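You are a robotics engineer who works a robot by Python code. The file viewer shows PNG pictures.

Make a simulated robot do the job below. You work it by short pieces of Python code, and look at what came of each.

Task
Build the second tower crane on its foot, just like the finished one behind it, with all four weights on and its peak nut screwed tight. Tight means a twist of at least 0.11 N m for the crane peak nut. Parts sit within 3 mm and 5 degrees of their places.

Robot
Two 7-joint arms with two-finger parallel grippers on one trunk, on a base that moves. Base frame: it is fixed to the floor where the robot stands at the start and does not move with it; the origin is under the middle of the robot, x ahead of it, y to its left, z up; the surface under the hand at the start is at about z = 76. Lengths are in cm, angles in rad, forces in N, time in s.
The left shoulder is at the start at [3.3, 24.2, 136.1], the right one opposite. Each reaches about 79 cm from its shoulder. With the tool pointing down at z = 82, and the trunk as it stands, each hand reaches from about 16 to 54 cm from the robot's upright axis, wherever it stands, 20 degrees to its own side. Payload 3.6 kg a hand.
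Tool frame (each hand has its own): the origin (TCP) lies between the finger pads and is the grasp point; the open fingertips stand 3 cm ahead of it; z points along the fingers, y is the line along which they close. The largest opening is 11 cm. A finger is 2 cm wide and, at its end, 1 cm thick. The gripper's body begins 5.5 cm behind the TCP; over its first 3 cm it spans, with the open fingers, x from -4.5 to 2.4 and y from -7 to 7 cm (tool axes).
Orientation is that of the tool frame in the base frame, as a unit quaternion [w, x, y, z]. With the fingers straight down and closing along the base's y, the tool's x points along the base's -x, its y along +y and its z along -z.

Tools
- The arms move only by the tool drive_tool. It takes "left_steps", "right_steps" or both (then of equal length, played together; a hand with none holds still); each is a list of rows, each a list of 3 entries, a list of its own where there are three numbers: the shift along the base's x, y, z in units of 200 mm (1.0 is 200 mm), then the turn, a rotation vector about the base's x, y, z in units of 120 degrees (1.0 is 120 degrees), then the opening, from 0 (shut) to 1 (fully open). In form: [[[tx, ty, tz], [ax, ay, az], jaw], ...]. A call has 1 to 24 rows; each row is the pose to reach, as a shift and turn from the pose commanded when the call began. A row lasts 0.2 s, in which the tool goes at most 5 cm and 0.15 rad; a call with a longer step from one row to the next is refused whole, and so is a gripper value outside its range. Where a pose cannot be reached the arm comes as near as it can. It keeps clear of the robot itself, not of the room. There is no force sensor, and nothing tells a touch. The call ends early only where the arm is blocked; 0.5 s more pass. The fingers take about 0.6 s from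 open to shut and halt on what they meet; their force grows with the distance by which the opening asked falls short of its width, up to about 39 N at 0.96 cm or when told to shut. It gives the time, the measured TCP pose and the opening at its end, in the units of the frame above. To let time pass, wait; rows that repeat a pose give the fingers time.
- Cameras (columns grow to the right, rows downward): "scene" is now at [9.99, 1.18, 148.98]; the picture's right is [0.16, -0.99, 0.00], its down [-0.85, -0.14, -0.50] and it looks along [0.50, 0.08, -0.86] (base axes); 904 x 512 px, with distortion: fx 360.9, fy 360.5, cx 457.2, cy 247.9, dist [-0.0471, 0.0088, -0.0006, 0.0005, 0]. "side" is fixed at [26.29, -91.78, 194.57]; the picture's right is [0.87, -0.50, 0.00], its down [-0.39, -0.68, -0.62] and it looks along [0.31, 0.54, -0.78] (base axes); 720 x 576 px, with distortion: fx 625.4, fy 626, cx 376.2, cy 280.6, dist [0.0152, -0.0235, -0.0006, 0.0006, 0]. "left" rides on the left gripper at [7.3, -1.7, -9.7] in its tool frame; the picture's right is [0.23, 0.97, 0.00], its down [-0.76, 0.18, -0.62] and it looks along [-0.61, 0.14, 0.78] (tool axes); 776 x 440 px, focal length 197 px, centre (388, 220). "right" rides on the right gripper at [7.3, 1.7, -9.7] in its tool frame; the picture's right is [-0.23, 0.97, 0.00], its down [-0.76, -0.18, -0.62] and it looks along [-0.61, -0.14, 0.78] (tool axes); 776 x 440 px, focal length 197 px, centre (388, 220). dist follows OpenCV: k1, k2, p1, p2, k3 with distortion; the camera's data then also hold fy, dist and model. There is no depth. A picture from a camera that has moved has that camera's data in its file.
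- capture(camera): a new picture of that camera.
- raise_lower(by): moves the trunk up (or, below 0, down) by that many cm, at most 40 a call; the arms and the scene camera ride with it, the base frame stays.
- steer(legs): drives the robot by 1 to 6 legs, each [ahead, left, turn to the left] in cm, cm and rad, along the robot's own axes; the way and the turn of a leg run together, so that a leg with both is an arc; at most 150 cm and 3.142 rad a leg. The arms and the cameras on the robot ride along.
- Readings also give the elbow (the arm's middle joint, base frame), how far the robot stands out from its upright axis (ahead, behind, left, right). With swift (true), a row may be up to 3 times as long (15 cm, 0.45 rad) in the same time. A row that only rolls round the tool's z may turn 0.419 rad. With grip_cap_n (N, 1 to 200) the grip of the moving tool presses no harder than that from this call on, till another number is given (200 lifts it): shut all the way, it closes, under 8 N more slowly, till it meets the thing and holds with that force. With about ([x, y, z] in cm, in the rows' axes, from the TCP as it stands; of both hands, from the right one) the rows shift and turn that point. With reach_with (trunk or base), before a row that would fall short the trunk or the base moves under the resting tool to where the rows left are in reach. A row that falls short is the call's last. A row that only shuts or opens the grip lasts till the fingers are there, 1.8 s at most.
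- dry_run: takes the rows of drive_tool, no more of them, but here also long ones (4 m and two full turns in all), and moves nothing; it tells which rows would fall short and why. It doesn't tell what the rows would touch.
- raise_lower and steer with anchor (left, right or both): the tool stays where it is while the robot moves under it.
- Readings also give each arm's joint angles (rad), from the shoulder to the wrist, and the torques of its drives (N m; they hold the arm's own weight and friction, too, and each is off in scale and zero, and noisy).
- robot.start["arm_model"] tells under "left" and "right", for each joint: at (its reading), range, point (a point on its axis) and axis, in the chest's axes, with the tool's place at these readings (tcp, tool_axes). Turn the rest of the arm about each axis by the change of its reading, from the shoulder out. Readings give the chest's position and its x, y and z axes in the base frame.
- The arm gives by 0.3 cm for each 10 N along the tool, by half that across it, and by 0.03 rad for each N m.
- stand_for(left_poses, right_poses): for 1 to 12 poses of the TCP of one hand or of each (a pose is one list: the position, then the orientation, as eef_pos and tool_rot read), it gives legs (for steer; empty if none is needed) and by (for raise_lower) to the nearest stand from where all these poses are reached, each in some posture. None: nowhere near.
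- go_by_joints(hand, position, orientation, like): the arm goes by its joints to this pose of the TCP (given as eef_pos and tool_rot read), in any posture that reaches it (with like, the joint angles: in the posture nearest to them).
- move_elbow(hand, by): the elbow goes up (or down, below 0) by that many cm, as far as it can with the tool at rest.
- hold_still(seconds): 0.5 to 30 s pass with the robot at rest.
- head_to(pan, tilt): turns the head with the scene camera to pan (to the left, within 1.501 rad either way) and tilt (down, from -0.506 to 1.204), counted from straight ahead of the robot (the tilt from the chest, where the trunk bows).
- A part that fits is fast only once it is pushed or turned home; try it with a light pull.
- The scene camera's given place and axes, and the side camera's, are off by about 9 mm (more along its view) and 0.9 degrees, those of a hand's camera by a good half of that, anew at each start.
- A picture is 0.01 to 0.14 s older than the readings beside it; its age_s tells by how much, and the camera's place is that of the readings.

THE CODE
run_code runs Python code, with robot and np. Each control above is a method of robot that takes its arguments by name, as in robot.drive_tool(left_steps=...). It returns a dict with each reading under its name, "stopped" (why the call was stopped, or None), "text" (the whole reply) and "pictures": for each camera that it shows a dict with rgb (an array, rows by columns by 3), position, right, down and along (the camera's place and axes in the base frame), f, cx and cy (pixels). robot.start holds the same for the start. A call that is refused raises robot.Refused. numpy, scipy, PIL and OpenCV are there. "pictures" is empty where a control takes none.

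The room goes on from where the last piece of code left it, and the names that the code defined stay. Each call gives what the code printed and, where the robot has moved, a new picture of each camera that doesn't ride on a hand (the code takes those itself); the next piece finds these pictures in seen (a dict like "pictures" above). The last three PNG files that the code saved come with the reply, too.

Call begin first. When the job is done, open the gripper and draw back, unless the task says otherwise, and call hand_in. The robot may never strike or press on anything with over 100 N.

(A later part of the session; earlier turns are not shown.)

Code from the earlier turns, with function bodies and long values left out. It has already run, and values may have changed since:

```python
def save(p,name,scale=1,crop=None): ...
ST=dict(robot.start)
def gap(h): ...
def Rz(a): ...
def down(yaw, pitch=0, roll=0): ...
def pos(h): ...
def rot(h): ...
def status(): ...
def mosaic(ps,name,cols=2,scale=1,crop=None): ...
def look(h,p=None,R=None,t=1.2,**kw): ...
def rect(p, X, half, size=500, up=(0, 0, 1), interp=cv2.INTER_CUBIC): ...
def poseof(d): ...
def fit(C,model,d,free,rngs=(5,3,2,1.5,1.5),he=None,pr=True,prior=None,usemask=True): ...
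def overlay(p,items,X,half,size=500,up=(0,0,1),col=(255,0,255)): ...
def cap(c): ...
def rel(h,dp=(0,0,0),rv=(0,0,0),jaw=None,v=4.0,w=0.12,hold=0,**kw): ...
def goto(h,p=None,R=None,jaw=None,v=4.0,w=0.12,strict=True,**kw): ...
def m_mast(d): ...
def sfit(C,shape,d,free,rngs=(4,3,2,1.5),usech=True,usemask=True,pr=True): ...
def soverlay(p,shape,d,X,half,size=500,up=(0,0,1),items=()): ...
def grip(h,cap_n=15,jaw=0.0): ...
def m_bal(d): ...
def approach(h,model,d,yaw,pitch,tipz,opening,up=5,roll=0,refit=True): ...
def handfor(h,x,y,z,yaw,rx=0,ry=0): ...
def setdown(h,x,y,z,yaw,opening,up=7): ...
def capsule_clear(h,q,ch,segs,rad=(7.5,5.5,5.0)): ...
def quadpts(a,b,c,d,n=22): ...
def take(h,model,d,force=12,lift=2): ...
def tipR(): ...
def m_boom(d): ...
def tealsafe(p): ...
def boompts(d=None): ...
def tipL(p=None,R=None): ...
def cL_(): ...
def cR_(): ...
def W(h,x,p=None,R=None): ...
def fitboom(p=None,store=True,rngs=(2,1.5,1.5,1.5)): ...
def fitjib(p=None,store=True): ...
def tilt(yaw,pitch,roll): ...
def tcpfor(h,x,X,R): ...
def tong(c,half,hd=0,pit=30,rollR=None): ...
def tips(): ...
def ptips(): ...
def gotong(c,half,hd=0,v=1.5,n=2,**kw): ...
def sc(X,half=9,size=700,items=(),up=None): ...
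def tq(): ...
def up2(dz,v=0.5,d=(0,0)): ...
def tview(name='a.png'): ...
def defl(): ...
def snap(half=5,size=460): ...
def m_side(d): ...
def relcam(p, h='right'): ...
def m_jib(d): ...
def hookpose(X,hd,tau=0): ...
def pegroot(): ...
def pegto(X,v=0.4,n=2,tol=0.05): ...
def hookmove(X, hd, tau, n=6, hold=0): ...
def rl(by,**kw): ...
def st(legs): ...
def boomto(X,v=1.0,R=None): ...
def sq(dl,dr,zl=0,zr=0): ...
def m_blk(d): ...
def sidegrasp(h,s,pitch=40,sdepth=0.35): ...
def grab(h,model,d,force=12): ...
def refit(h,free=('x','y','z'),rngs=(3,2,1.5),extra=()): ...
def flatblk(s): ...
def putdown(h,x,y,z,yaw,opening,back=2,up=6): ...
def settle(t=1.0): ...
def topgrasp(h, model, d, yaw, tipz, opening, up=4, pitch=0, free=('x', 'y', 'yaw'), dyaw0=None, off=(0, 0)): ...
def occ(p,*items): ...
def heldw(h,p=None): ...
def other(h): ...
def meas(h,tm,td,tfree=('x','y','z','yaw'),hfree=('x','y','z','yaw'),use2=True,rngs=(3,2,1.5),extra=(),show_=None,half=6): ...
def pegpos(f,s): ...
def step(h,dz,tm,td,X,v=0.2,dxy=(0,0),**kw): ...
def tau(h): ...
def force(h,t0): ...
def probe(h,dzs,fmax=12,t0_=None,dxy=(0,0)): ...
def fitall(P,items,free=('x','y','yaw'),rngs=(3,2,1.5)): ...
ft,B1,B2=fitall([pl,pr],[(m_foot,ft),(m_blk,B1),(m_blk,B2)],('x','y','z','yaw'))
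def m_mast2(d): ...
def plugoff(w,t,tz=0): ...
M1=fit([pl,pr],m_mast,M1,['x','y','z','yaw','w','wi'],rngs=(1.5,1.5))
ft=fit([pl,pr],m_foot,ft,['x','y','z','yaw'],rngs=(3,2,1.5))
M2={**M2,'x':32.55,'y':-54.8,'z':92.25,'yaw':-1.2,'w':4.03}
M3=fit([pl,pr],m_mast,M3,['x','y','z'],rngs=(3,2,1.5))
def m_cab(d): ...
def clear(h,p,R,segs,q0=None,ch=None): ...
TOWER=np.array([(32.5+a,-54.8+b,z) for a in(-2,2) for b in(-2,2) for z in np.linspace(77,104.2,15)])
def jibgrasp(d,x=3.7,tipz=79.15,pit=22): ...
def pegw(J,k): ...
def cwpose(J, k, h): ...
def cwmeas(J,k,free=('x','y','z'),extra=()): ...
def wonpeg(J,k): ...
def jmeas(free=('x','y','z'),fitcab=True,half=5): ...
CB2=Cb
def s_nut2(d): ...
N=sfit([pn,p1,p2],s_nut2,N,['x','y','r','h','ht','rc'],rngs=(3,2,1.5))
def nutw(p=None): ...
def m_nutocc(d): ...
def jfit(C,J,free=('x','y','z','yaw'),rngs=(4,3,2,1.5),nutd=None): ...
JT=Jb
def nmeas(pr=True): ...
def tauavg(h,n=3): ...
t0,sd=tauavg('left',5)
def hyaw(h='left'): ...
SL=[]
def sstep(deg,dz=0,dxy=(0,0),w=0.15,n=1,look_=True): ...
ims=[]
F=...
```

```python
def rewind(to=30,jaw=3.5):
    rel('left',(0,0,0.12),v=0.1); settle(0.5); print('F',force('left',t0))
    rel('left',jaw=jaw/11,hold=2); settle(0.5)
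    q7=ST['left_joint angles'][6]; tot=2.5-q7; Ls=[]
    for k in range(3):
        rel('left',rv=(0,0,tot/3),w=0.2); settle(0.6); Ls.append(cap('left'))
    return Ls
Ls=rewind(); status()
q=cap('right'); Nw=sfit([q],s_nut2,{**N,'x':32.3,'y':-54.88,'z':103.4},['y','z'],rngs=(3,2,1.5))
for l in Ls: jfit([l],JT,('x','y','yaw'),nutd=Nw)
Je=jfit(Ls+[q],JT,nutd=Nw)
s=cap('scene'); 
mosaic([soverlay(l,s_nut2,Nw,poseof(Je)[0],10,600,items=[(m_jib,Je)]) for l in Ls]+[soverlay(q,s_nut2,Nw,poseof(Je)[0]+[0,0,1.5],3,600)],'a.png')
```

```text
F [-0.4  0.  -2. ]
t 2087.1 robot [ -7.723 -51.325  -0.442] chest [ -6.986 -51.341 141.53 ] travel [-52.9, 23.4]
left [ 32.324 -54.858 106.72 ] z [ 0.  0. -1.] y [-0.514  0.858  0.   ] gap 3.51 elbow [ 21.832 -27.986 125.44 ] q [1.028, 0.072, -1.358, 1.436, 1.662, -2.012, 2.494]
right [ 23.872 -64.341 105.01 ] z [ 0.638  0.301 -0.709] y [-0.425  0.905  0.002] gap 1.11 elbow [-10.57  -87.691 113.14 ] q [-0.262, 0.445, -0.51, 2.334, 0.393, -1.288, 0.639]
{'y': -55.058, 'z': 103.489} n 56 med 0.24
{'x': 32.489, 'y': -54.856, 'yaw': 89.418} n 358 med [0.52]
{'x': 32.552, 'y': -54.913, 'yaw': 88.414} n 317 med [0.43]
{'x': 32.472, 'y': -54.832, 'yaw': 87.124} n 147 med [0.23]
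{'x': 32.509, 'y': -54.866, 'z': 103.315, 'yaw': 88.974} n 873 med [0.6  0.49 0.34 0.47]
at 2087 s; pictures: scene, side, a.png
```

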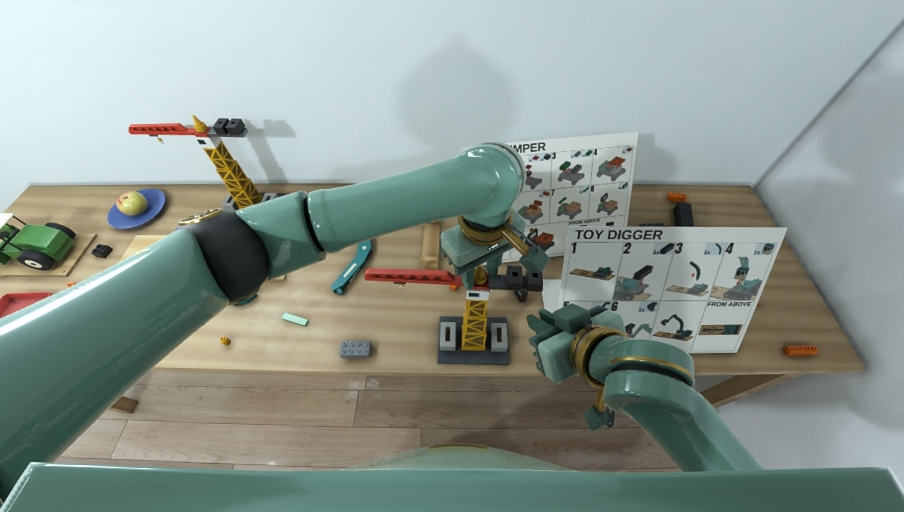

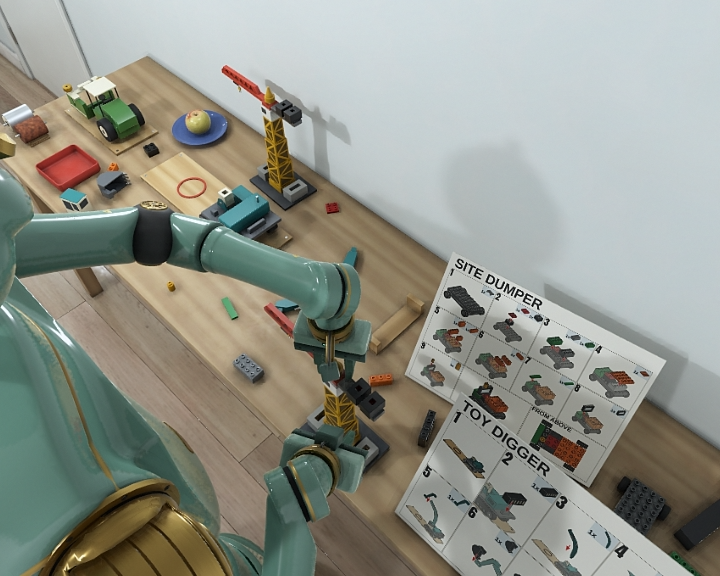

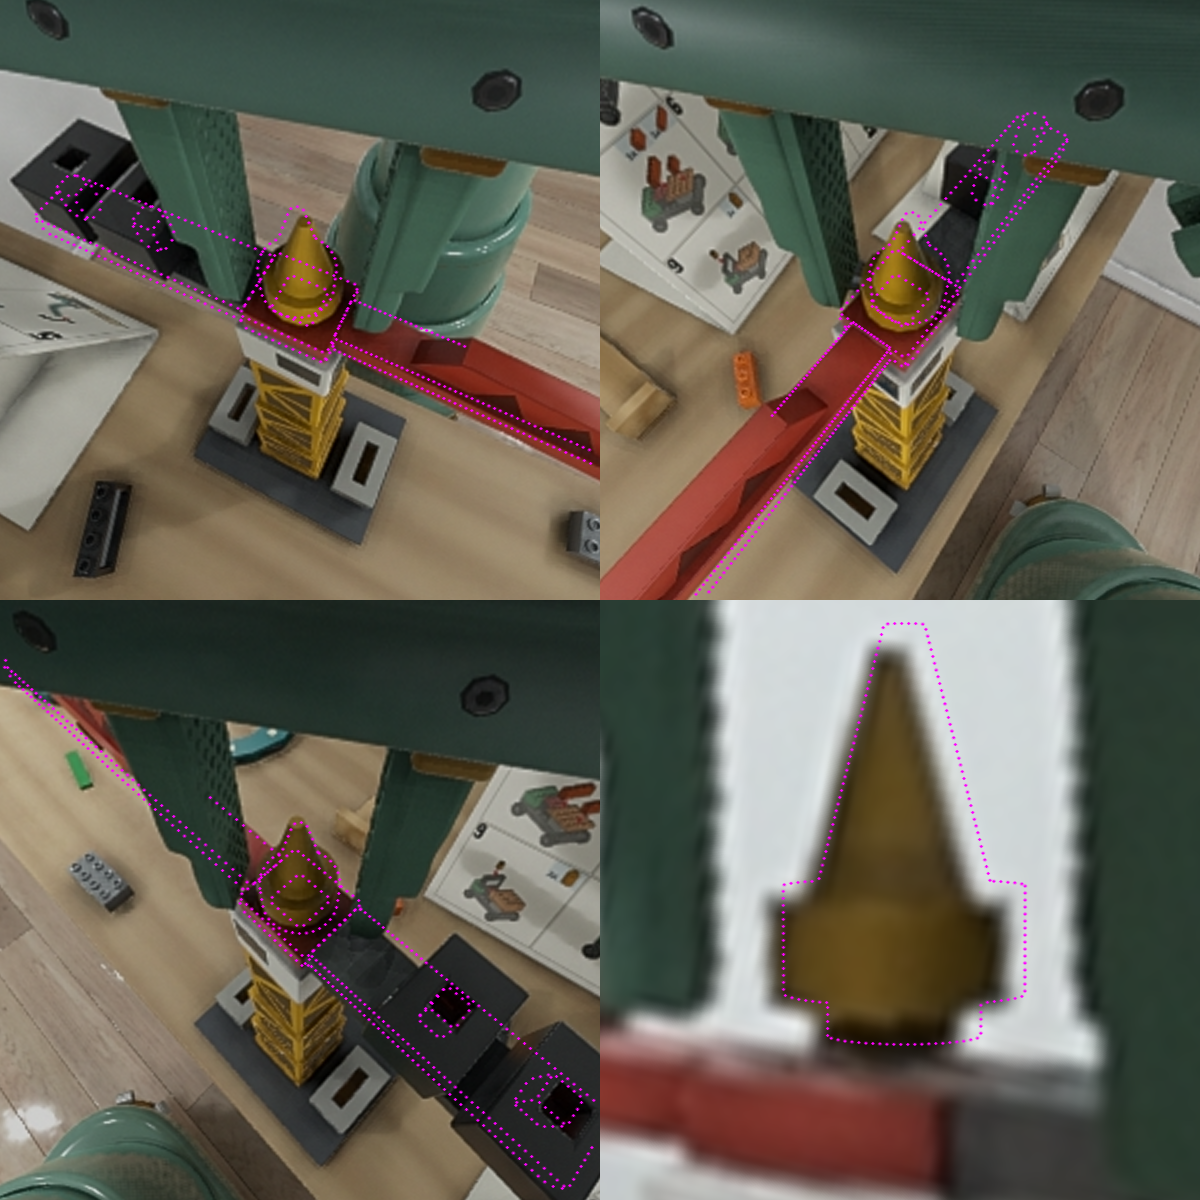

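```python
qn=ST['right_joint angles']
for pit in(90,80,70):
  for roll in(0,180):
    R=down(-2,pit)@Rz(roll); P=np.array([32.4,-54.88,100.0])-1.8*R[:,2]
    for q0 in [qn,[-0.42,0.15,-0.27,1.88,0.27,0.19,2.7],[0.04,0.7,-1.05,1.88,-1.24,-0.97,-0.9],[0.04,0.7,-1.05,1.88,-1.24,-0.97,2.2]]:
        c=clear('right',P,R,TOWER,q0=q0); print(pit,roll,c[0],c[1],c[2],c[3].round(0))
print(ST['stands out'] if 'stands out' in ST else [k for k in ST])
```

```text
90 0 [-0.3  -0.28 -0.37  1.41  0.4   0.66 -1.04] 0.01 [36.5 13.4  5.   5.7] [-12. -66. 112.]
90 0 [-0.22 -0.12 -0.57  1.41 -1.96 -0.82  2.25] 0.0 [35.6 13.4  5.   5.7] [-10. -70. 111.]
90 0 [-0.03  0.08 -0.92  1.4  -1.43 -1.14  2.2 ] 0.0 [33.  13.4  5.   5.7] [ -5. -76. 110.]
90 0 [ 0.04  0.13 -1.03  1.41 -1.29 -1.25  2.22] 0.01 [32.  13.4  5.1  5.7] [ -3. -77. 110.]
90 180 [ 0.54  0.21 -1.77  1.4  -0.42 -1.94 -0.52] 0.0 [24.7 13.4  5.   5.7] [ 10. -79. 114.]
90 180 [-0.3  -0.28 -0.37  1.41  0.4   0.66  2.1 ] 0.02 [36.5 13.4  5.   5.7] [-12. -66. 112.]
90 180 [ 0.04  0.13 -1.04  1.41 -1.28 -1.26 -0.92] 0.02 [32.  13.4  5.1  5.7] [ -3. -77. 110.]
90 180 [ 0.37  0.22 -1.53  1.4  -0.71 -1.72 -0.69] 0.0 [27.2 13.4  5.   5.7] [  6. -80. 112.]
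80 0 [-0.32 -0.24 -0.45  1.56 -1.82 -0.55  1.83] 0.0 [37.5 13.1  4.9  5.1] [-13. -67. 112.]
80 0 [-0.33 -0.27 -0.41  1.56 -1.89 -0.51  1.86] 0.0 [37.6 13.1  4.9  5.1] [-13. -66. 113.]
80 0 [ 1.06 -0.05 -2.45  1.56  0.79 -2.46 -2.88] 0.88 [19.4 11.8  5.2  5.5] [ 21. -72. 124.]
80 0 [ 0.01  0.14 -0.99  1.56 -1.05 -1.18  1.94] 0.01 [33.  13.1  4.9  5.1] [ -4. -78. 110.]
80 180 [ 0.59  0.26 -1.76  1.56 -0.23 -1.91 -0.63] 0.0 [25.2 13.1  4.9  5.2] [ 11. -81. 115.]
80 180 [-0.34 -0.28 -0.4   1.56  0.97  0.5   1.61] 0.01 [37.7 13.1  4.9  5.2] [-13. -66. 113.]
80 180 [ 0.02  0.15 -1.    1.56 -1.04 -1.19 -1.2 ] 0.01 [33.  13.1  4.9  5.2] [ -4. -78. 110.]
80 180 [ 0.44  0.27 -1.57  1.56 -0.45 -1.74 -0.8 ] 0.0 [27.1 13.1  4.9  5.2] [  8. -81. 113.]
70 0 [-0.32 -0.23 -0.48  1.69 -1.2  -0.61  1.26] 0.0 [37.5 12.4  4.3  4.7] [-13. -67. 112.]
70 0 [-0.2  -0.05 -0.67  1.69 -1.02 -0.87  1.44] 0.01 [35.9 12.4  4.3  4.7] [-10. -72. 111.]
70 0 [ 1.17 -0.06 -2.45  1.68  0.92 -2.36 -2.88] 1.94 [20.8 12.4  5.2  5.7] [ 22. -72. 127.]
70 0 [ 0.01  0.15 -0.96  1.69 -0.76 -1.21  1.7 ] 0.0 [33.1 12.4  4.3  4.7] [ -4. -78. 110.]
70 180 [ 0.63  0.29 -1.73  1.69 -0.04 -1.88 -0.73] 0.02 [25.7 12.4  4.3  4.6] [ 12. -82. 116.]
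70 180 [-0.4  -0.28 -0.23  1.74  0.01 -0.1   2.88] 5.2 [39.4 12.9  4.7  4.7] [-15. -66. 113.]
70 180 [ 0.01  0.15 -0.97  1.69 -0.75 -1.22 -1.44] 0.0 [33.  12.4  4.3  4.6] [ -4. -78. 110.]
70 180 [ 0.55  0.3  -1.63  1.69 -0.14 -1.81 -0.83] 0.02 [26.6 12.4  4.3  4.6] [ 10. -82. 115.]
[45.7, 30.4, 30.4, 43.6]
at 2087 s; pictures: none, as the robot has not moved
```

```python
print(ft,M1,M2,M3,B1,B2,sep='\n')
goto('right',(21,-66,103),v=1.5)
goto('right',(22,-65,101.5),down(15,90)@Rz(-90),v=2,w=0.1,jaw=5.8/11); status()
RH=down(-1.5,90)@Rz(180)
goto('right',(22,-59,100),down(5,90)@Rz(-179),v=2,w=0.1)
qh=look('right',(23.5,-54.9,100),RH,v=1.5); status()
save(qh,'a.png',1.6)
```

```text
{'x': 32.48038594205947, 'y': -54.82679447414765, 'z': 76.86502179202218, 'yaw': -1.3595790513352024, 't': 0.8, 'lx': 10.996244206134179, 'ly': 15.513307763042537, 'h': 1.95, 'w': 5.2082989563795135, 'wi': 3.7372735054488784, 'py': 5.57, 'ph': 1.5, 'pl': 3.1986079025451226, 'pw': 0.9712560751440509}
{'x': 32.511138250297975, 'y': -54.847385216055834, 'z': 85.55280205323251, 'yaw': -1.2638514518972792, 'w': 4.758110536461075, 'wi': 3.0627123808894896, 'H': 6.75, 'rx': 0, 'ry': 0, 'pl': 1.0, 'pw': 3.66}
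{'x': 32.55, 'y': -54.8, 'z': 92.25, 'yaw': -1.2, 'w': 4.03, 'wi': 2.446877595684997, 'H': 6.75, 'rx': 0, 'ry': 0, 'pl': 1.0, 'pw': 3.0}
{'x': 32.52490649613689, 'y': -54.76421404489091, 'z': 99.04590303880158, 'yaw': -1.6, 'w': 3.3105207125940037, 'wi': 1.8187450187687553, 'H': 6.75, 'rx': 0, 'ry': 0, 'pl': 1.0, 'pw': 2.37}
{'x': 32.33441736773002, 'y': -60.329412300858365, 'z': 78.26875261730689, 'yaw': 178.59781760754706, 'lx': 5.592111748303459, 'ly': 3.372866633146818, 'H': 2.597070818741359, 'sx': 3.2296633269631596, 'sy': 1.039300532182212, 'rx': 0, 'ry': 0}
{'x': 32.594762340385536, 'y': -49.14948833503199, 'z': 78.25724503762461, 'yaw': 178.89386549555323, 'lx': 5.592111748303459, 'ly': 3.372866633146818, 'H': 2.597070818741359, 'sx': 3.2296633269631596, 'sy': 1.039300532182212, 'rx': 0, 'ry': 0}
t 2091.9 robot [ -7.723 -51.325  -0.442] chest [ -6.986 -51.341 141.53 ] travel [-52.9, 23.4]
left [ 32.324 -54.858 106.72 ] z [ 0.  0. -1.] y [-0.514  0.858  0.   ] gap 3.51 elbow [ 21.832 -27.986 125.44 ] q [1.028, 0.072, -1.358, 1.438, 1.662, -2.012, 2.492]
right [ 22.001 -65.055 101.54 ] z [ 0.967  0.257 -0.003] y [-0.003 -0.001 -1.   ] gap 5.79 elbow [-11.981 -90.115 114.96 ] q [-0.307, 0.56, -0.838, 1.829, -1.672, -0.871, 0.794]
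t 2097.9 robot [ -7.723 -51.325  -0.442] chest [ -6.993 -51.328 141.58 ] travel [-52.9, 23.4]
left [ 32.314 -54.855 106.72 ] z [-0.002 -0.002 -1.   ] y [-0.514  0.858 -0.001] gap 3.51 elbow [ 21.808 -27.79  125.34 ] q [1.026, 0.072, -1.358, 1.436, 1.66, -2.011, 2.491]
right [ 23.665 -54.961 100.01 ] z [ 1.    -0.019  0.002] y [-0.019 -1.    -0.003] gap 5.79 elbow [-12.419 -75.132 110.99 ] q [-0.274, 0.061, -0.831, 1.522, -1.691, -1.082, -0.909]
at 2098 s; pictures: scene, side, a.png
```

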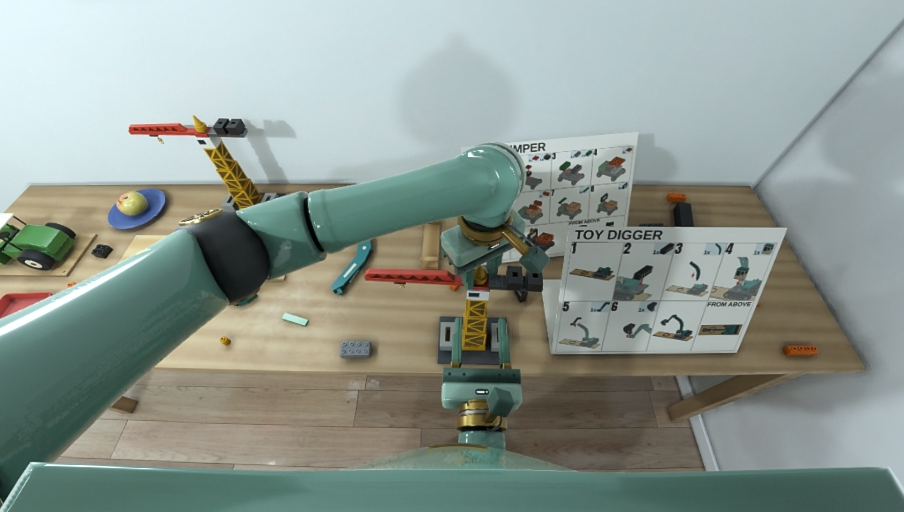

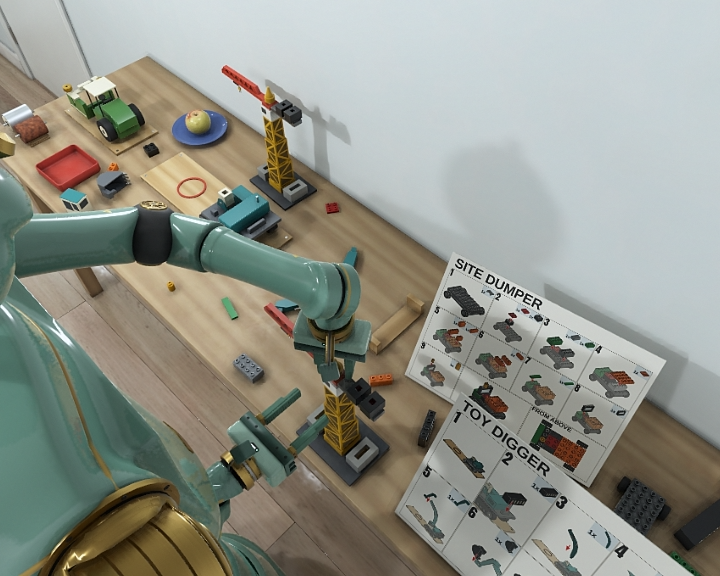

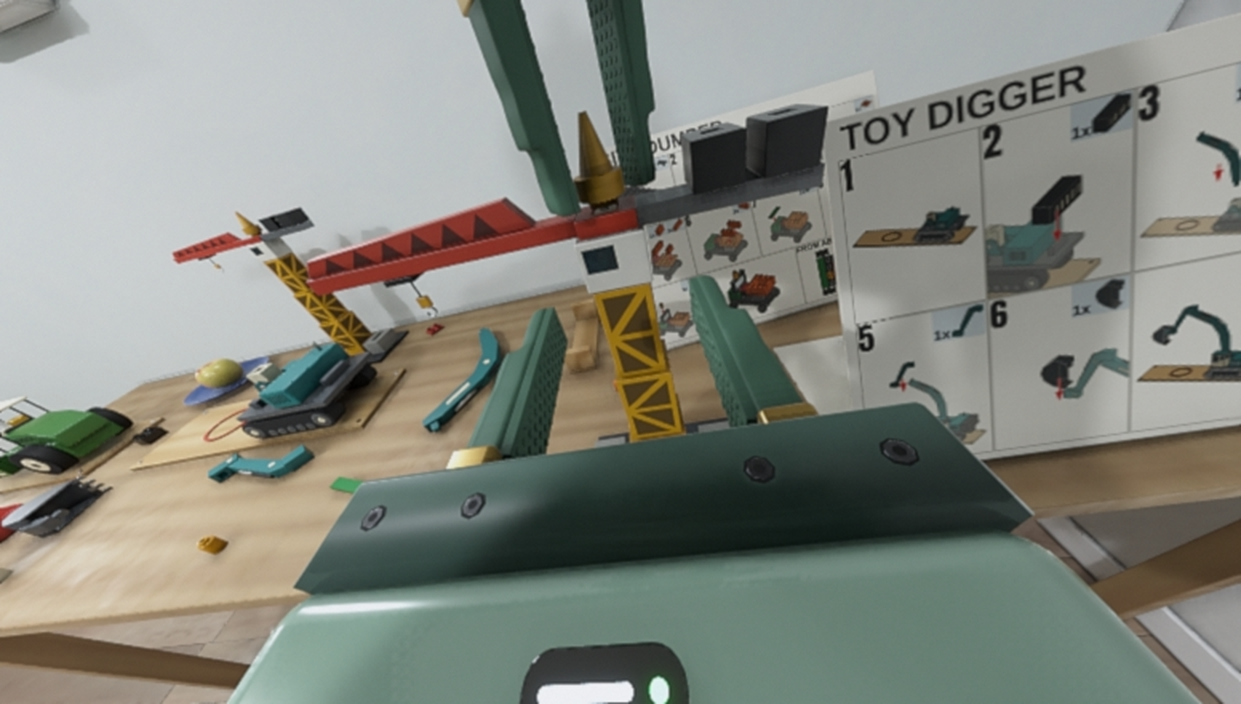

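```python
def m_plate(d): return [(0,0,-d['t'],0,d['lx'],d['ly'])],[]
B1t={**B1,'z':79.45};B2t={**B2,'z':79.45}
towerocc=[(m_mast,M1),(m_mast,M2),(m_mast,M3),(m_bal,B1t),(m_bal,B2t)]
for l in Ls: occ(l,(m_jib,Je),(m_cab,CB2),*towerocc)
ft2=fit(Ls,m_plate,ft,['x','y','yaw'],rngs=(4,3,2,1.5))
Jf=jfit(Ls+[qh],{**JT,'yaw':86.5,'z':103.2},rngs=(5,3,2,1.5),nutd=Nw)
occ(qh,(m_jib,Jf)); [occ(l,(m_jib,Jf)) for l in Ls]
Cf=fit([qh]+Ls,m_cab,{**CB2,'y':-54.88,'yaw':-3},['x','y','yaw'],rngs=(4,3,2,1.5))
mosaic([overlay(Ls[0],[(m_plate,ft2),(m_jib,Jf),(m_cab,Cf)],(32.4,-54.9,98),13,800),overlay(qh,[(m_jib,Jf),(m_cab,Cf)],(32.4,-54.9,102),6,800)],'a.png')
```

```text
{'x': 32.49, 'y': -54.691, 'yaw': -1.185} n 389 med [0.38 0.11 0.5 ]
{'x': 32.418, 'y': -54.86, 'z': 103.229, 'yaw': 86.508} n 1289 med [0.17 0.42 0.55 1.21]
{'x': 32.36, 'y': -54.776, 'yaw': -2.426} n 249 med [0.49 0.35 0.67 0.49]
at 2098 s; pictures: a.png
```

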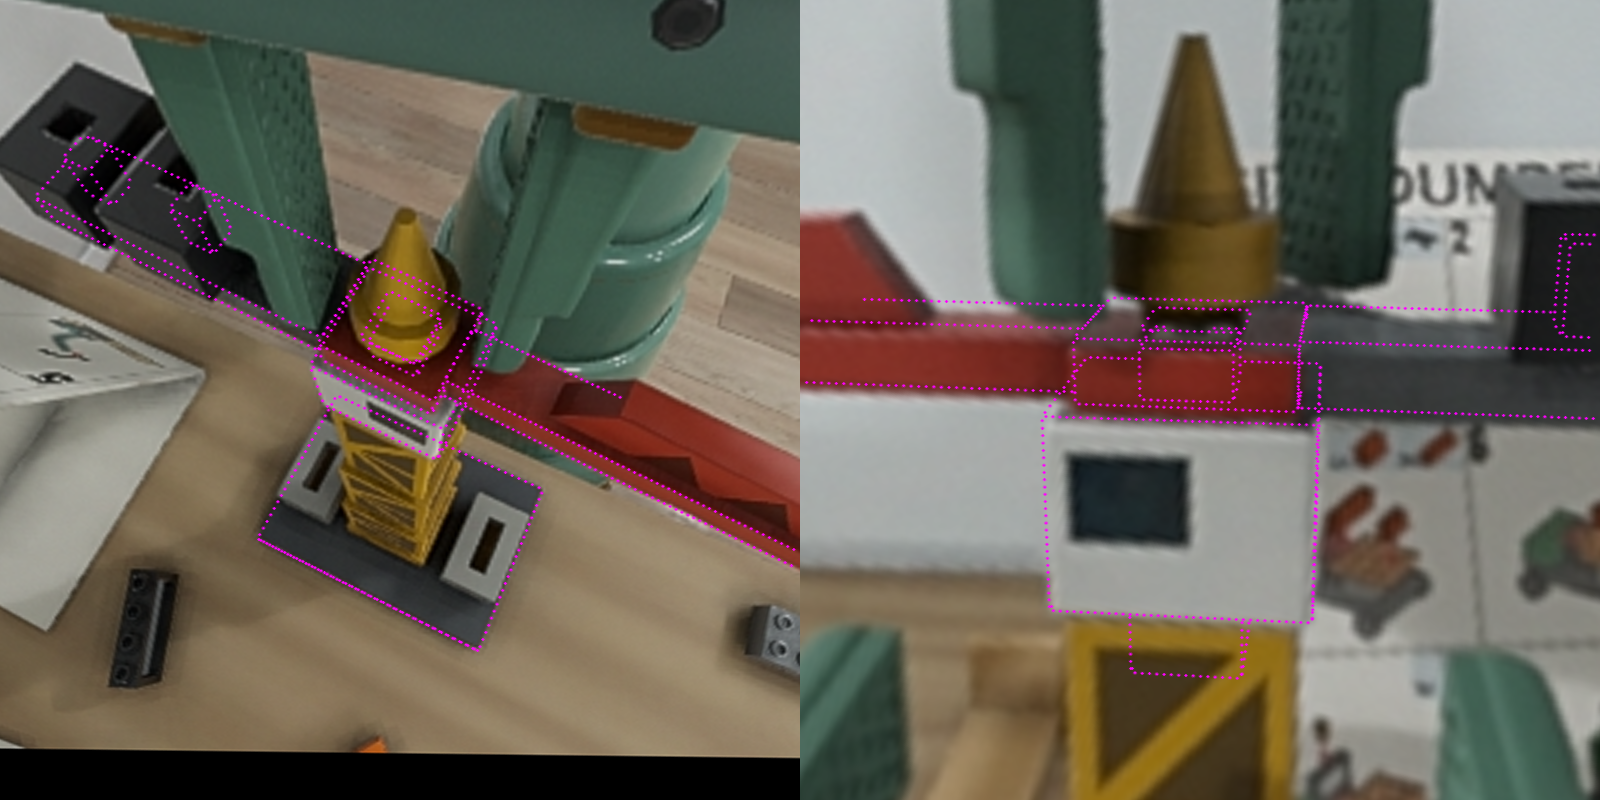

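```python
RH=down(-1.2,90)@Rz(180)
qh=look('right',(28,-54.85,100.0),RH,v=1); occ(qh,(m_jib,Jf)); Cr=fit([qh],m_cab,Cf,['x','y','z'],rngs=(5,3,2,1.5))
P=np.array([Cr['x'],Cr['y'],Cr['z']-2.05])-1.7*RH[:,2]
goto('right',P,RH,v=0.7); settle(0.8)
for i in range(3):
    qh=cap('right'); occ(qh,(m_jib,Jf)); Cr=fit([qh],m_cab,Cr,['x','y','z'],rngs=(4,3,2,1.5))
    o=(poseof(Cr)[0]-qh['tp'])@qh['tR']; print('cab in tool',o,'hand yaw',np.degrees(np.arctan2(qh['tR'][1,2],qh['tR'][0,2])))
    if abs(o[1])<0.05: break
    rel('right',qh['tR'][:,1]*o[1],v=0.2); settle(0.7)
save(overlay(qh,[(m_cab,Cr)],(32.4,-54.9,102),6,900),'a.png'); status()
```

```text
{'x': 32.493, 'y': -54.759, 'z': 102.064} n 100 med [0.18]
{'x': 32.581, 'y': -54.858, 'z': 102.071} n 101 med [0.25]
cab in tool [2.044 0.084 1.694] hand yaw -1.3859595860777085
{'x': 33.012, 'y': -54.789, 'z': 101.604} n 103 med [0.28]
cab in tool [1.499 0.01  2.308] hand yaw -1.5810816223468962
t 2104.1 robot [ -7.723 -51.325  -0.442] chest [ -6.993 -51.328 141.58 ] travel [-52.9, 23.4]
left [ 32.324 -54.858 106.72 ] z [-0.002 -0.002 -1.   ] y [-0.514  0.858 -0.001] gap 3.51 elbow [ 21.808 -27.79  125.34 ] q [1.026, 0.072, -1.358, 1.436, 1.66, -2.011, 2.491]
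right [ 30.754 -54.723 100.14 ] z [ 1.    -0.029  0.003] y [-0.029 -1.     0.002] gap 5.79 elbow [ -7.085 -73.761 110.25 ] q [-0.112, 0.007, -0.773, 1.408, -1.637, -0.991, -0.956]
at 2104 s; pictures: scene, side, a.png
```

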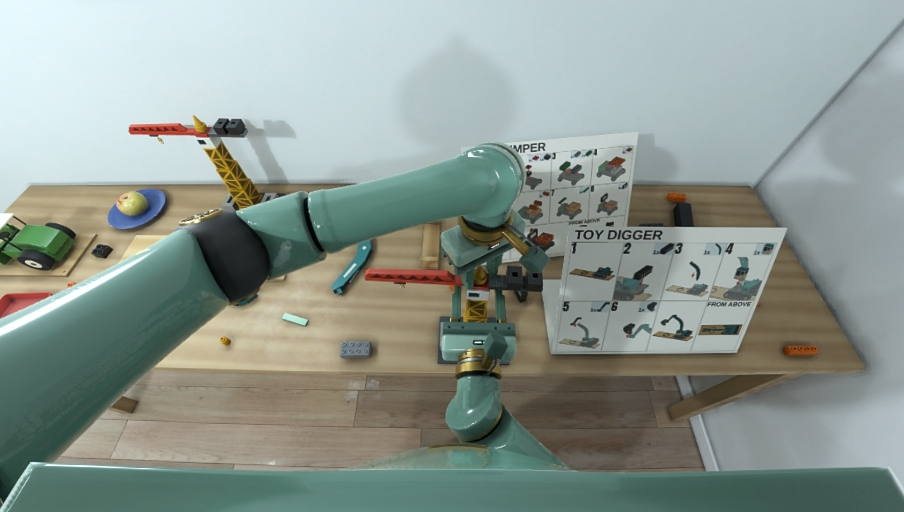

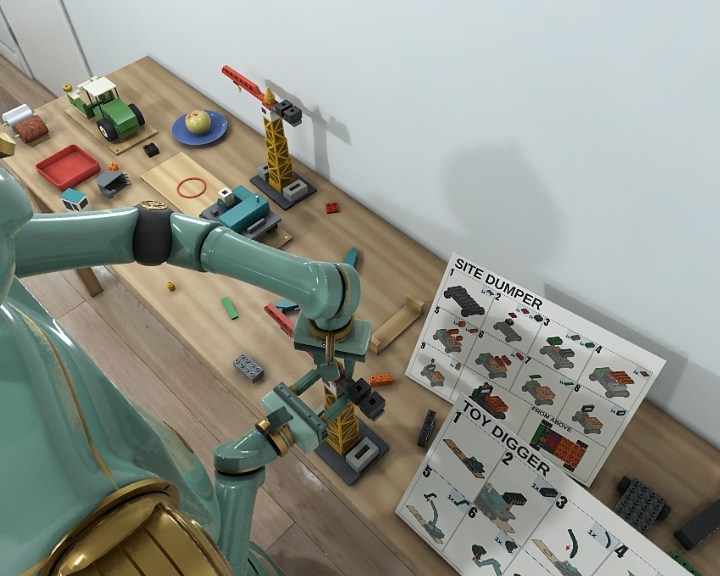

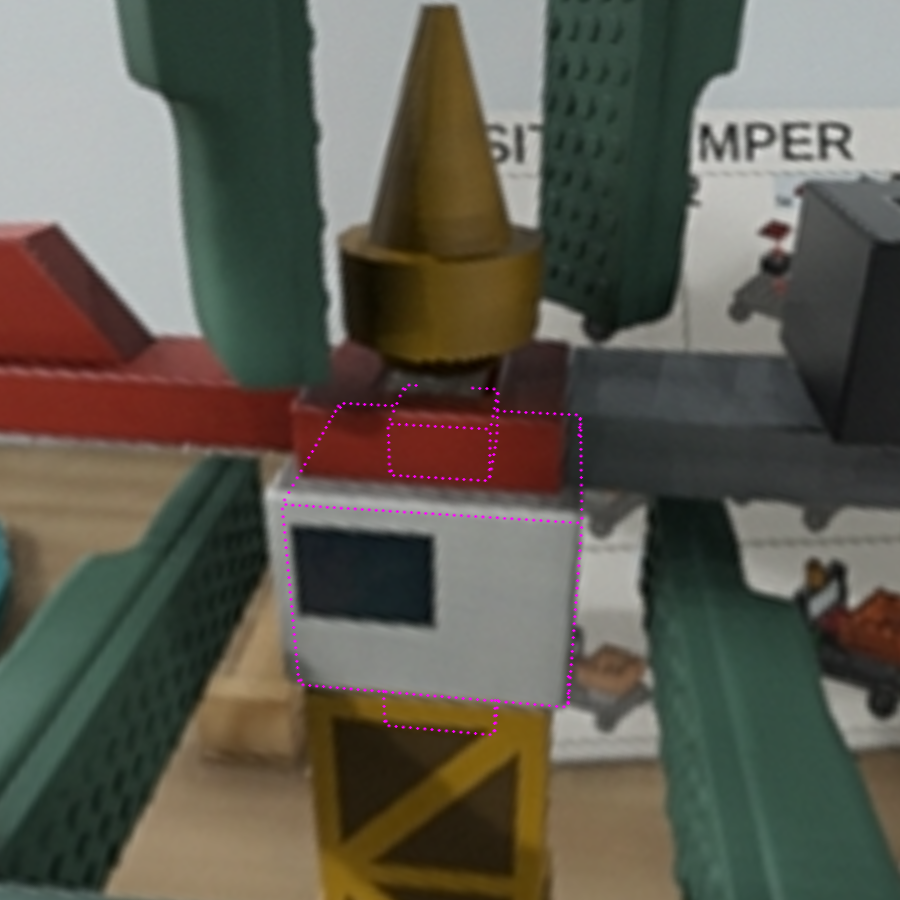

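```python
Cr={**Cr,'x':32.52,'z':102.07,'y':-54.75}
for i in range(3):
    qh=cap('right'); occ(qh,(m_jib,Jf)); Cr=fit([qh],m_cab,Cr,['y','z'],rngs=(3,2,1.5))
    o=(poseof(Cr)[0]-qh['tp'])@qh['tR']; print('cab in tool',o)
    if abs(o[1])<0.07: break
    rel('right',qh['tR'][:,1]*o[1],v=0.2); settle(0.7)
im0=overlay(qh,[(m_cab,Cr)],(32.4,-54.9,102),6,800)
t0r,_=tauavg('right',4)
rel('right',jaw=4.3/11,hold=2); grip('right',6); grip('right',20); print('F',force('right',t0r))
qh=cap('right'); mosaic([im0,overlay(qh,[(m_cab,Cr)],(32.4,-54.9,102),6,800)],'a.png')
```

```text
{'y': -54.73, 'z': 102.066} n 96 med [0.38]
cab in tool [ 1.963 -0.034  1.815]
gap 3.75
gap 3.73
F [-0.3 -0.   0.3]
at 2111 s; pictures: scene, side, a.png
```

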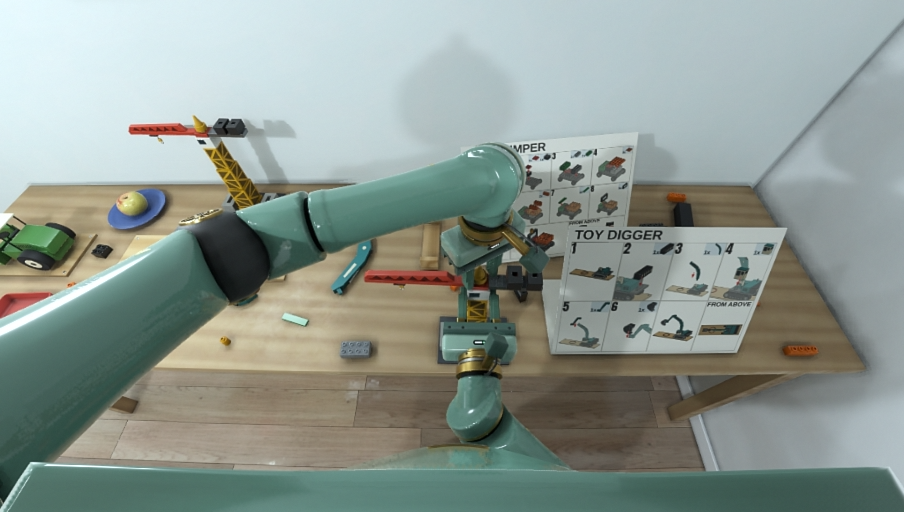

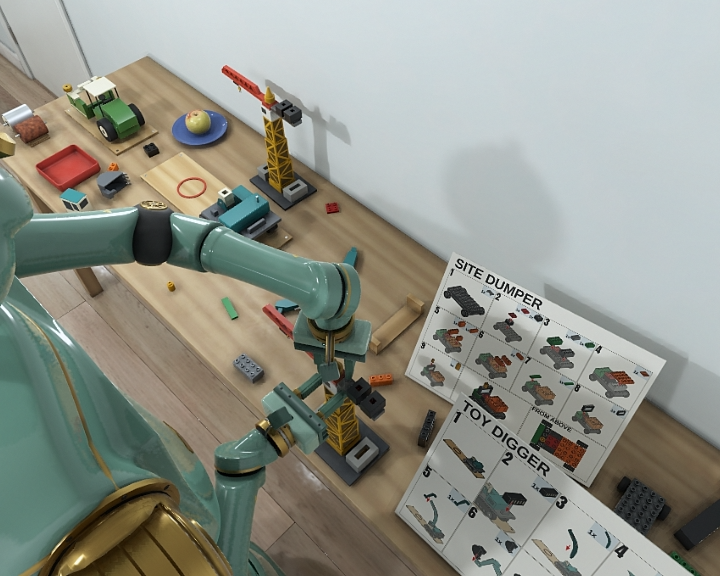

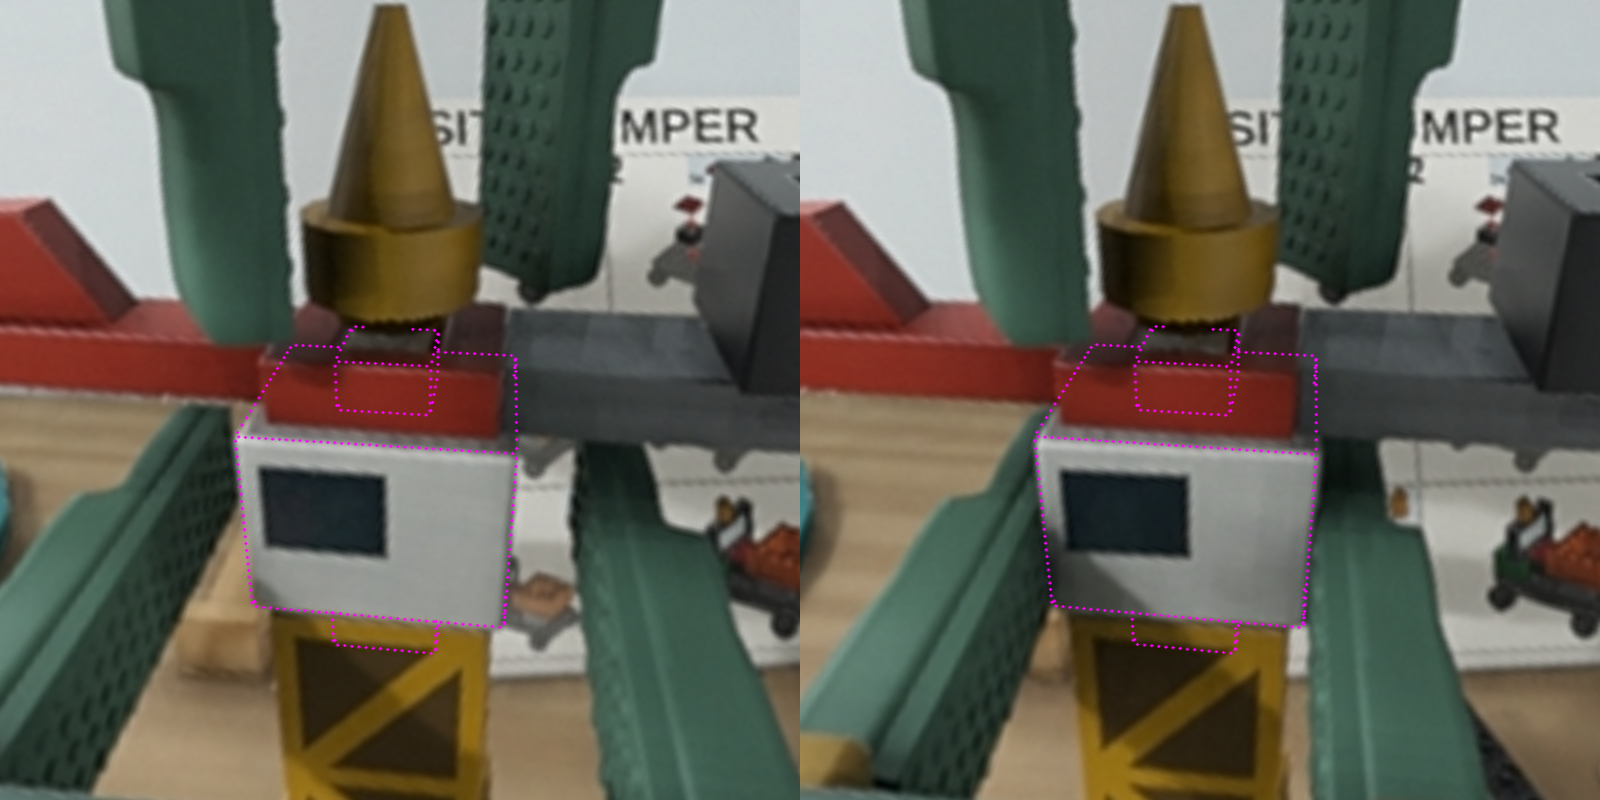

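```python
def nutcentre(z):
    for i in range(3):
        l=cap('left'); n=sfit([l],s_nut2,{**N,'x':pos('left')[0]+0.08,'y':pos('left')[1],'z':z},['x','y'],rngs=(3,2,1.5),pr=False)
        J=jfit([l],{**Jf,'yaw':87.3},('x','y','yaw'),rngs=(3,2,1.5),nutd=n)
        e=poseof(n)[0]-l['tp']; e2=poseof(J)[0]-l['tp']; print('nut-tcp',e,'hub-tcp',e2)
        e=(e+e2)/2
        if abs(e[:2]).max()<0.07: break
        rel('left',(e[0]*0.9,e[1]*0.9,0),v=0.2); settle(0.7)
    return soverlay(l,s_nut2,n,poseof(n)[0]+[0,0,1],4,600,items=[(m_jib,J)])
XN=np.array([32.5,-54.78,105.0]); QREF=cap('right')
def nutview():
    q=cap('right')
    for k in('position','right','down','along'): q[k]=QREF[k]
    return rect(q,XN,3.5,560)['rgb']
def nutz(im):
    a=im.astype(float); y=(a[...,0]+a[...,1])/2-a[...,2]; prof=y[:,262:298].max(1); top=np.argmax(prof>25); return round((280-top)/80,3)
im0=nutcentre(103.45)
t0,_=tauavg('left',5); print(t0); v0=nutview(); print('tip',nutz(v0))
rel('left',jaw=2.8/11,hold=2); grip('left',15); print('F',force('left',t0),force('right',t0r))
mosaic([im0,v0,nutview()],'a.png',cols=3)
```

```text
{'x': 32.438, 'y': -54.818, 'yaw': 87.128} n 152 med [0.18]
nut-tcp [ 0.039  0.036 -3.334] hub-tcp [ 0.074  0.044 -3.555]
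[13.92  -2.854  5.472  2.99  -0.06   0.056  0.084]
tip 2.362
gap 2.31
F [ 0.9 -0.8  1.9] [-1.   0.2 -1. ]
at 2116 s; pictures: scene, side, a.png
```

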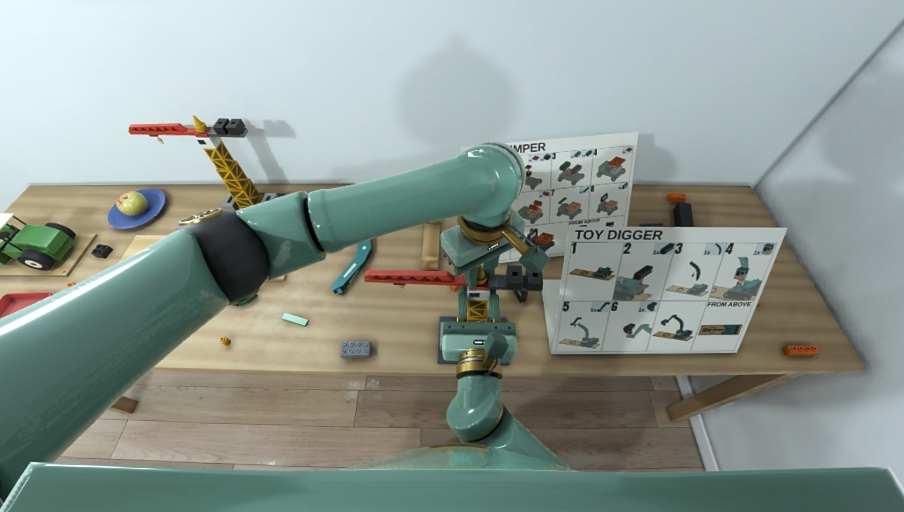

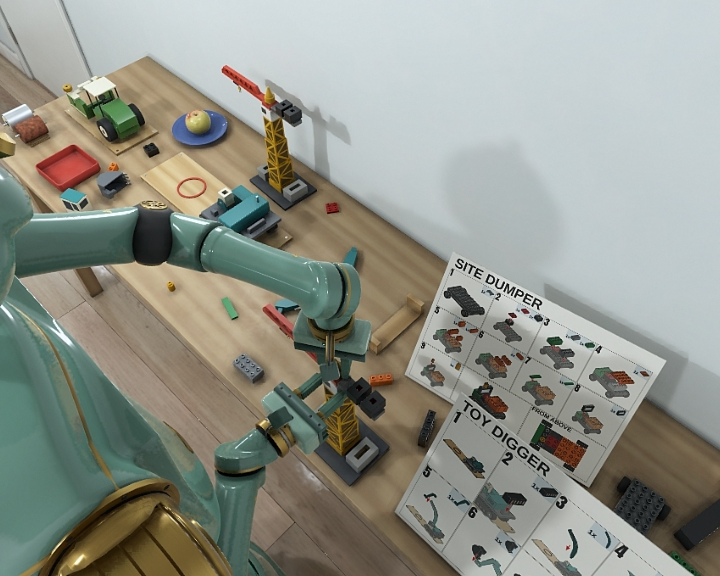

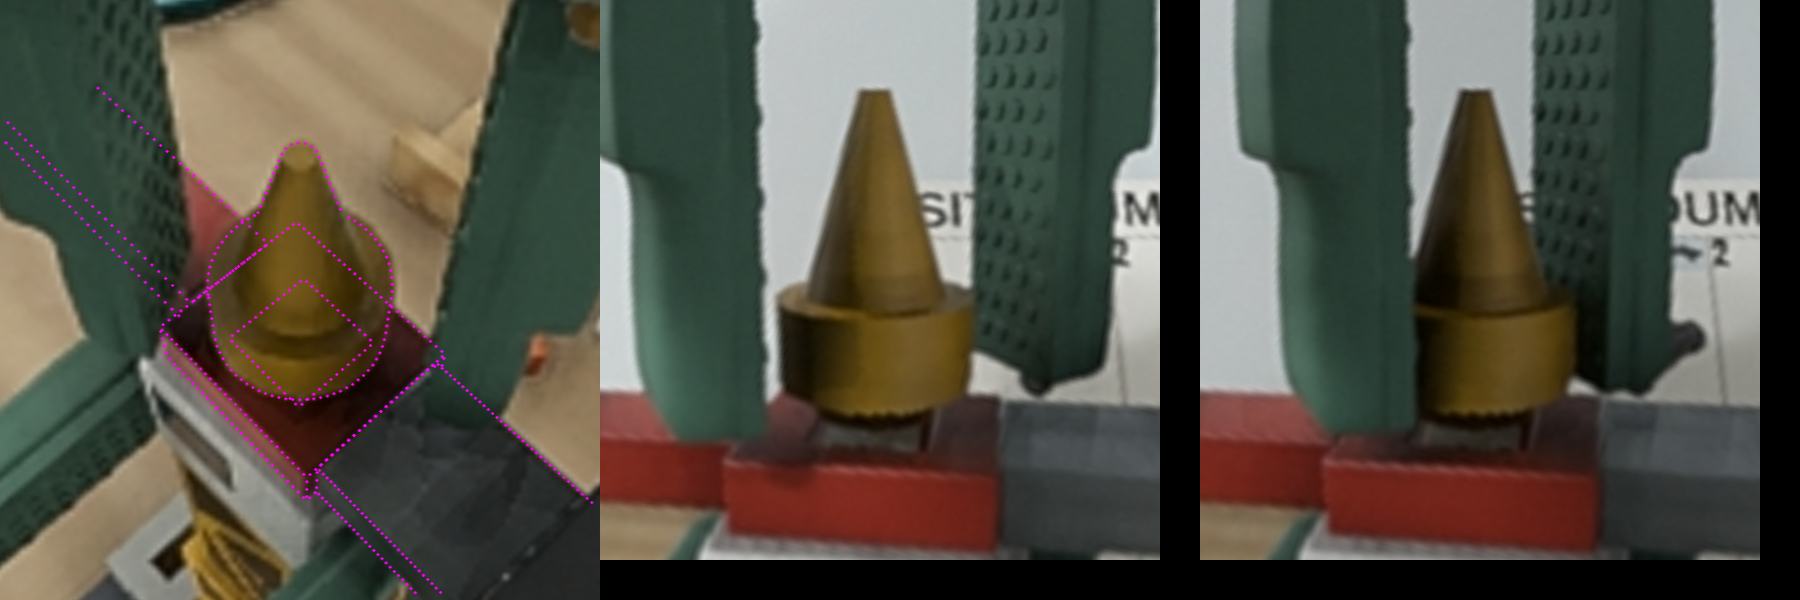

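```python
def stroke(step=20,fz=-2.5,tlim=0.07,n=2):
    ims=[]; F=force('left',t0)
    while ST['left_joint angles'][6]>-2.5:
        dz=-0.05 if F[2]>fz+1 else (0.04 if F[2]<fz-3 else 0)
        t7,F,_=sstep(step,dz=dz,n=n,look_=False); im=nutview(); ims.append(im); print('      twist %.3f tip'%(t0[6]-t7),nutz(im),'Fr',force('right',t0r),'gapR',gap('right'))
        if t0[6]-t7>tlim or abs(F).max()>10: break
    return ims
rel('left',(0,0,-0.1),v=0.1)
ims=stroke()
mosaic(ims[::2],'a.png',cols=4,scale=0.7)
```

```text
yaw 10.8 q7 2.14 tau7 0.105 F [ 1.  -1.3 -1.2] p [ 32.27 -54.79 106.75] gap 2.31 
      twist -0.021 tip 2.338 Fr [-0.7  0.1  0.6] gapR 3.73
yaw -9.2 q7 1.79 tau7 0.110 F [ 1.5 -1.1 -3.6] p [ 32.29 -54.76 106.74] gap 2.31 
      twist -0.026 tip 2.325 Fr [-1.7  1.1  1. ] gapR 3.73
yaw -29.4 q7 1.44 tau7 0.085 F [ 1.8 -2.5 -4.6] p [ 32.28 -54.75 106.74] gap 2.31 
      twist -0.001 tip 2.288 Fr [-0.9  1.2  0.2] gapR 3.73
yaw -49.0 q7 1.10 tau7 0.110 F [ 0.8 -3.1 -4.1] p [ 32.32 -54.77 106.73] gap 2.3 
      twist -0.026 tip -2.2 Fr [-3.2  2.2  1.4] gapR 3.73
yaw -69.0 q7 0.76 tau7 0.140 F [-1.1 -0.8 -3.1] p [ 32.31 -54.78 106.72] gap 2.27 
      twist -0.056 tip -2.275 Fr [-1.   0.8  1.3] gapR 3.73
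yaw -89.0 q7 0.41 tau7 0.075 F [-1.5 -0.7 -3.4] p [ 32.3  -54.77 106.72] gap 2.27 
      twist 0.009 tip -2.4 Fr [ 0.1 -0.2  0.8] gapR 3.73
yaw -108.8 q7 0.06 tau7 0.120 F [-0.9 -1.  -3.3] p [ 32.3  -54.77 106.71] gap 2.27 
      twist -0.036 tip -2.338 Fr [1.  0.8 1.2] gapR 3.73
yaw -128.9 q7 -0.29 tau7 0.055 F [-0.9 -1.6 -4. ] p [ 32.3  -54.77 106.7 ] gap 2.27 
      twist 0.029 tip 2.275 Fr [0.5 0.  0.7] gapR 3.73
yaw -149.2 q7 -0.65 tau7 0.115 F [-1.9 -1.2 -2.9] p [ 32.3  -54.78 106.7 ] gap 2.27 
      twist -0.031 tip 2.262 Fr [1.1 0.4 1. ] gapR 3.73
yaw -168.9 q7 -0.99 tau7 0.085 F [-1.7 -1.5 -4.1] p [ 32.23 -54.83 106.6 ] gap 2.27 
      twist -0.001 tip 2.275 Fr [0.2 1.  0.8] gapR 3.73
yaw 170.9 q7 -1.34 tau7 0.080 F [-1.5 -3.4 -1.6] p [ 32.25 -54.87 106.6 ] gap 2.27 
      twist 0.004 tip 2.25 Fr [-0.   2.   1.2] gapR 3.73
yaw 151.1 q7 -1.69 tau7 0.135 F [-2.  -1.7 -1.6] p [ 32.23 -54.83 106.6 ] gap 2.27 
      twist -0.051 tip 2.238 Fr [0.1 0.5 0.4] gapR 3.73
yaw 131.0 q7 -2.04 tau7 0.095 F [-2.9 -2.2 -0.9] p [ 32.22 -54.86 106.59] gap 2.27 
      twist -0.011 tip 2.3 Fr [0.6 1.5 1.2] gapR 3.73
yaw 110.7 q7 -2.40 tau7 0.065 F [ 0.1 -2.6 -4.5] p [ 32.26 -54.83 106.58] gap 2.27 
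      twist 0.019 tip -2.425 Fr [-0.2  1.1  0.7] gapR 3.73
yaw 90.6 q7 -2.74 tau7 0.075 F [-2.5 -1.8 -4.2] p [ 32.22 -54.83 106.57] gap 2.27 
      twist 0.009 tip -2.588 Fr [0.7 1.2 1.2] gapR 3.73
at 2146 s; pictures: scene, side, a.png
```

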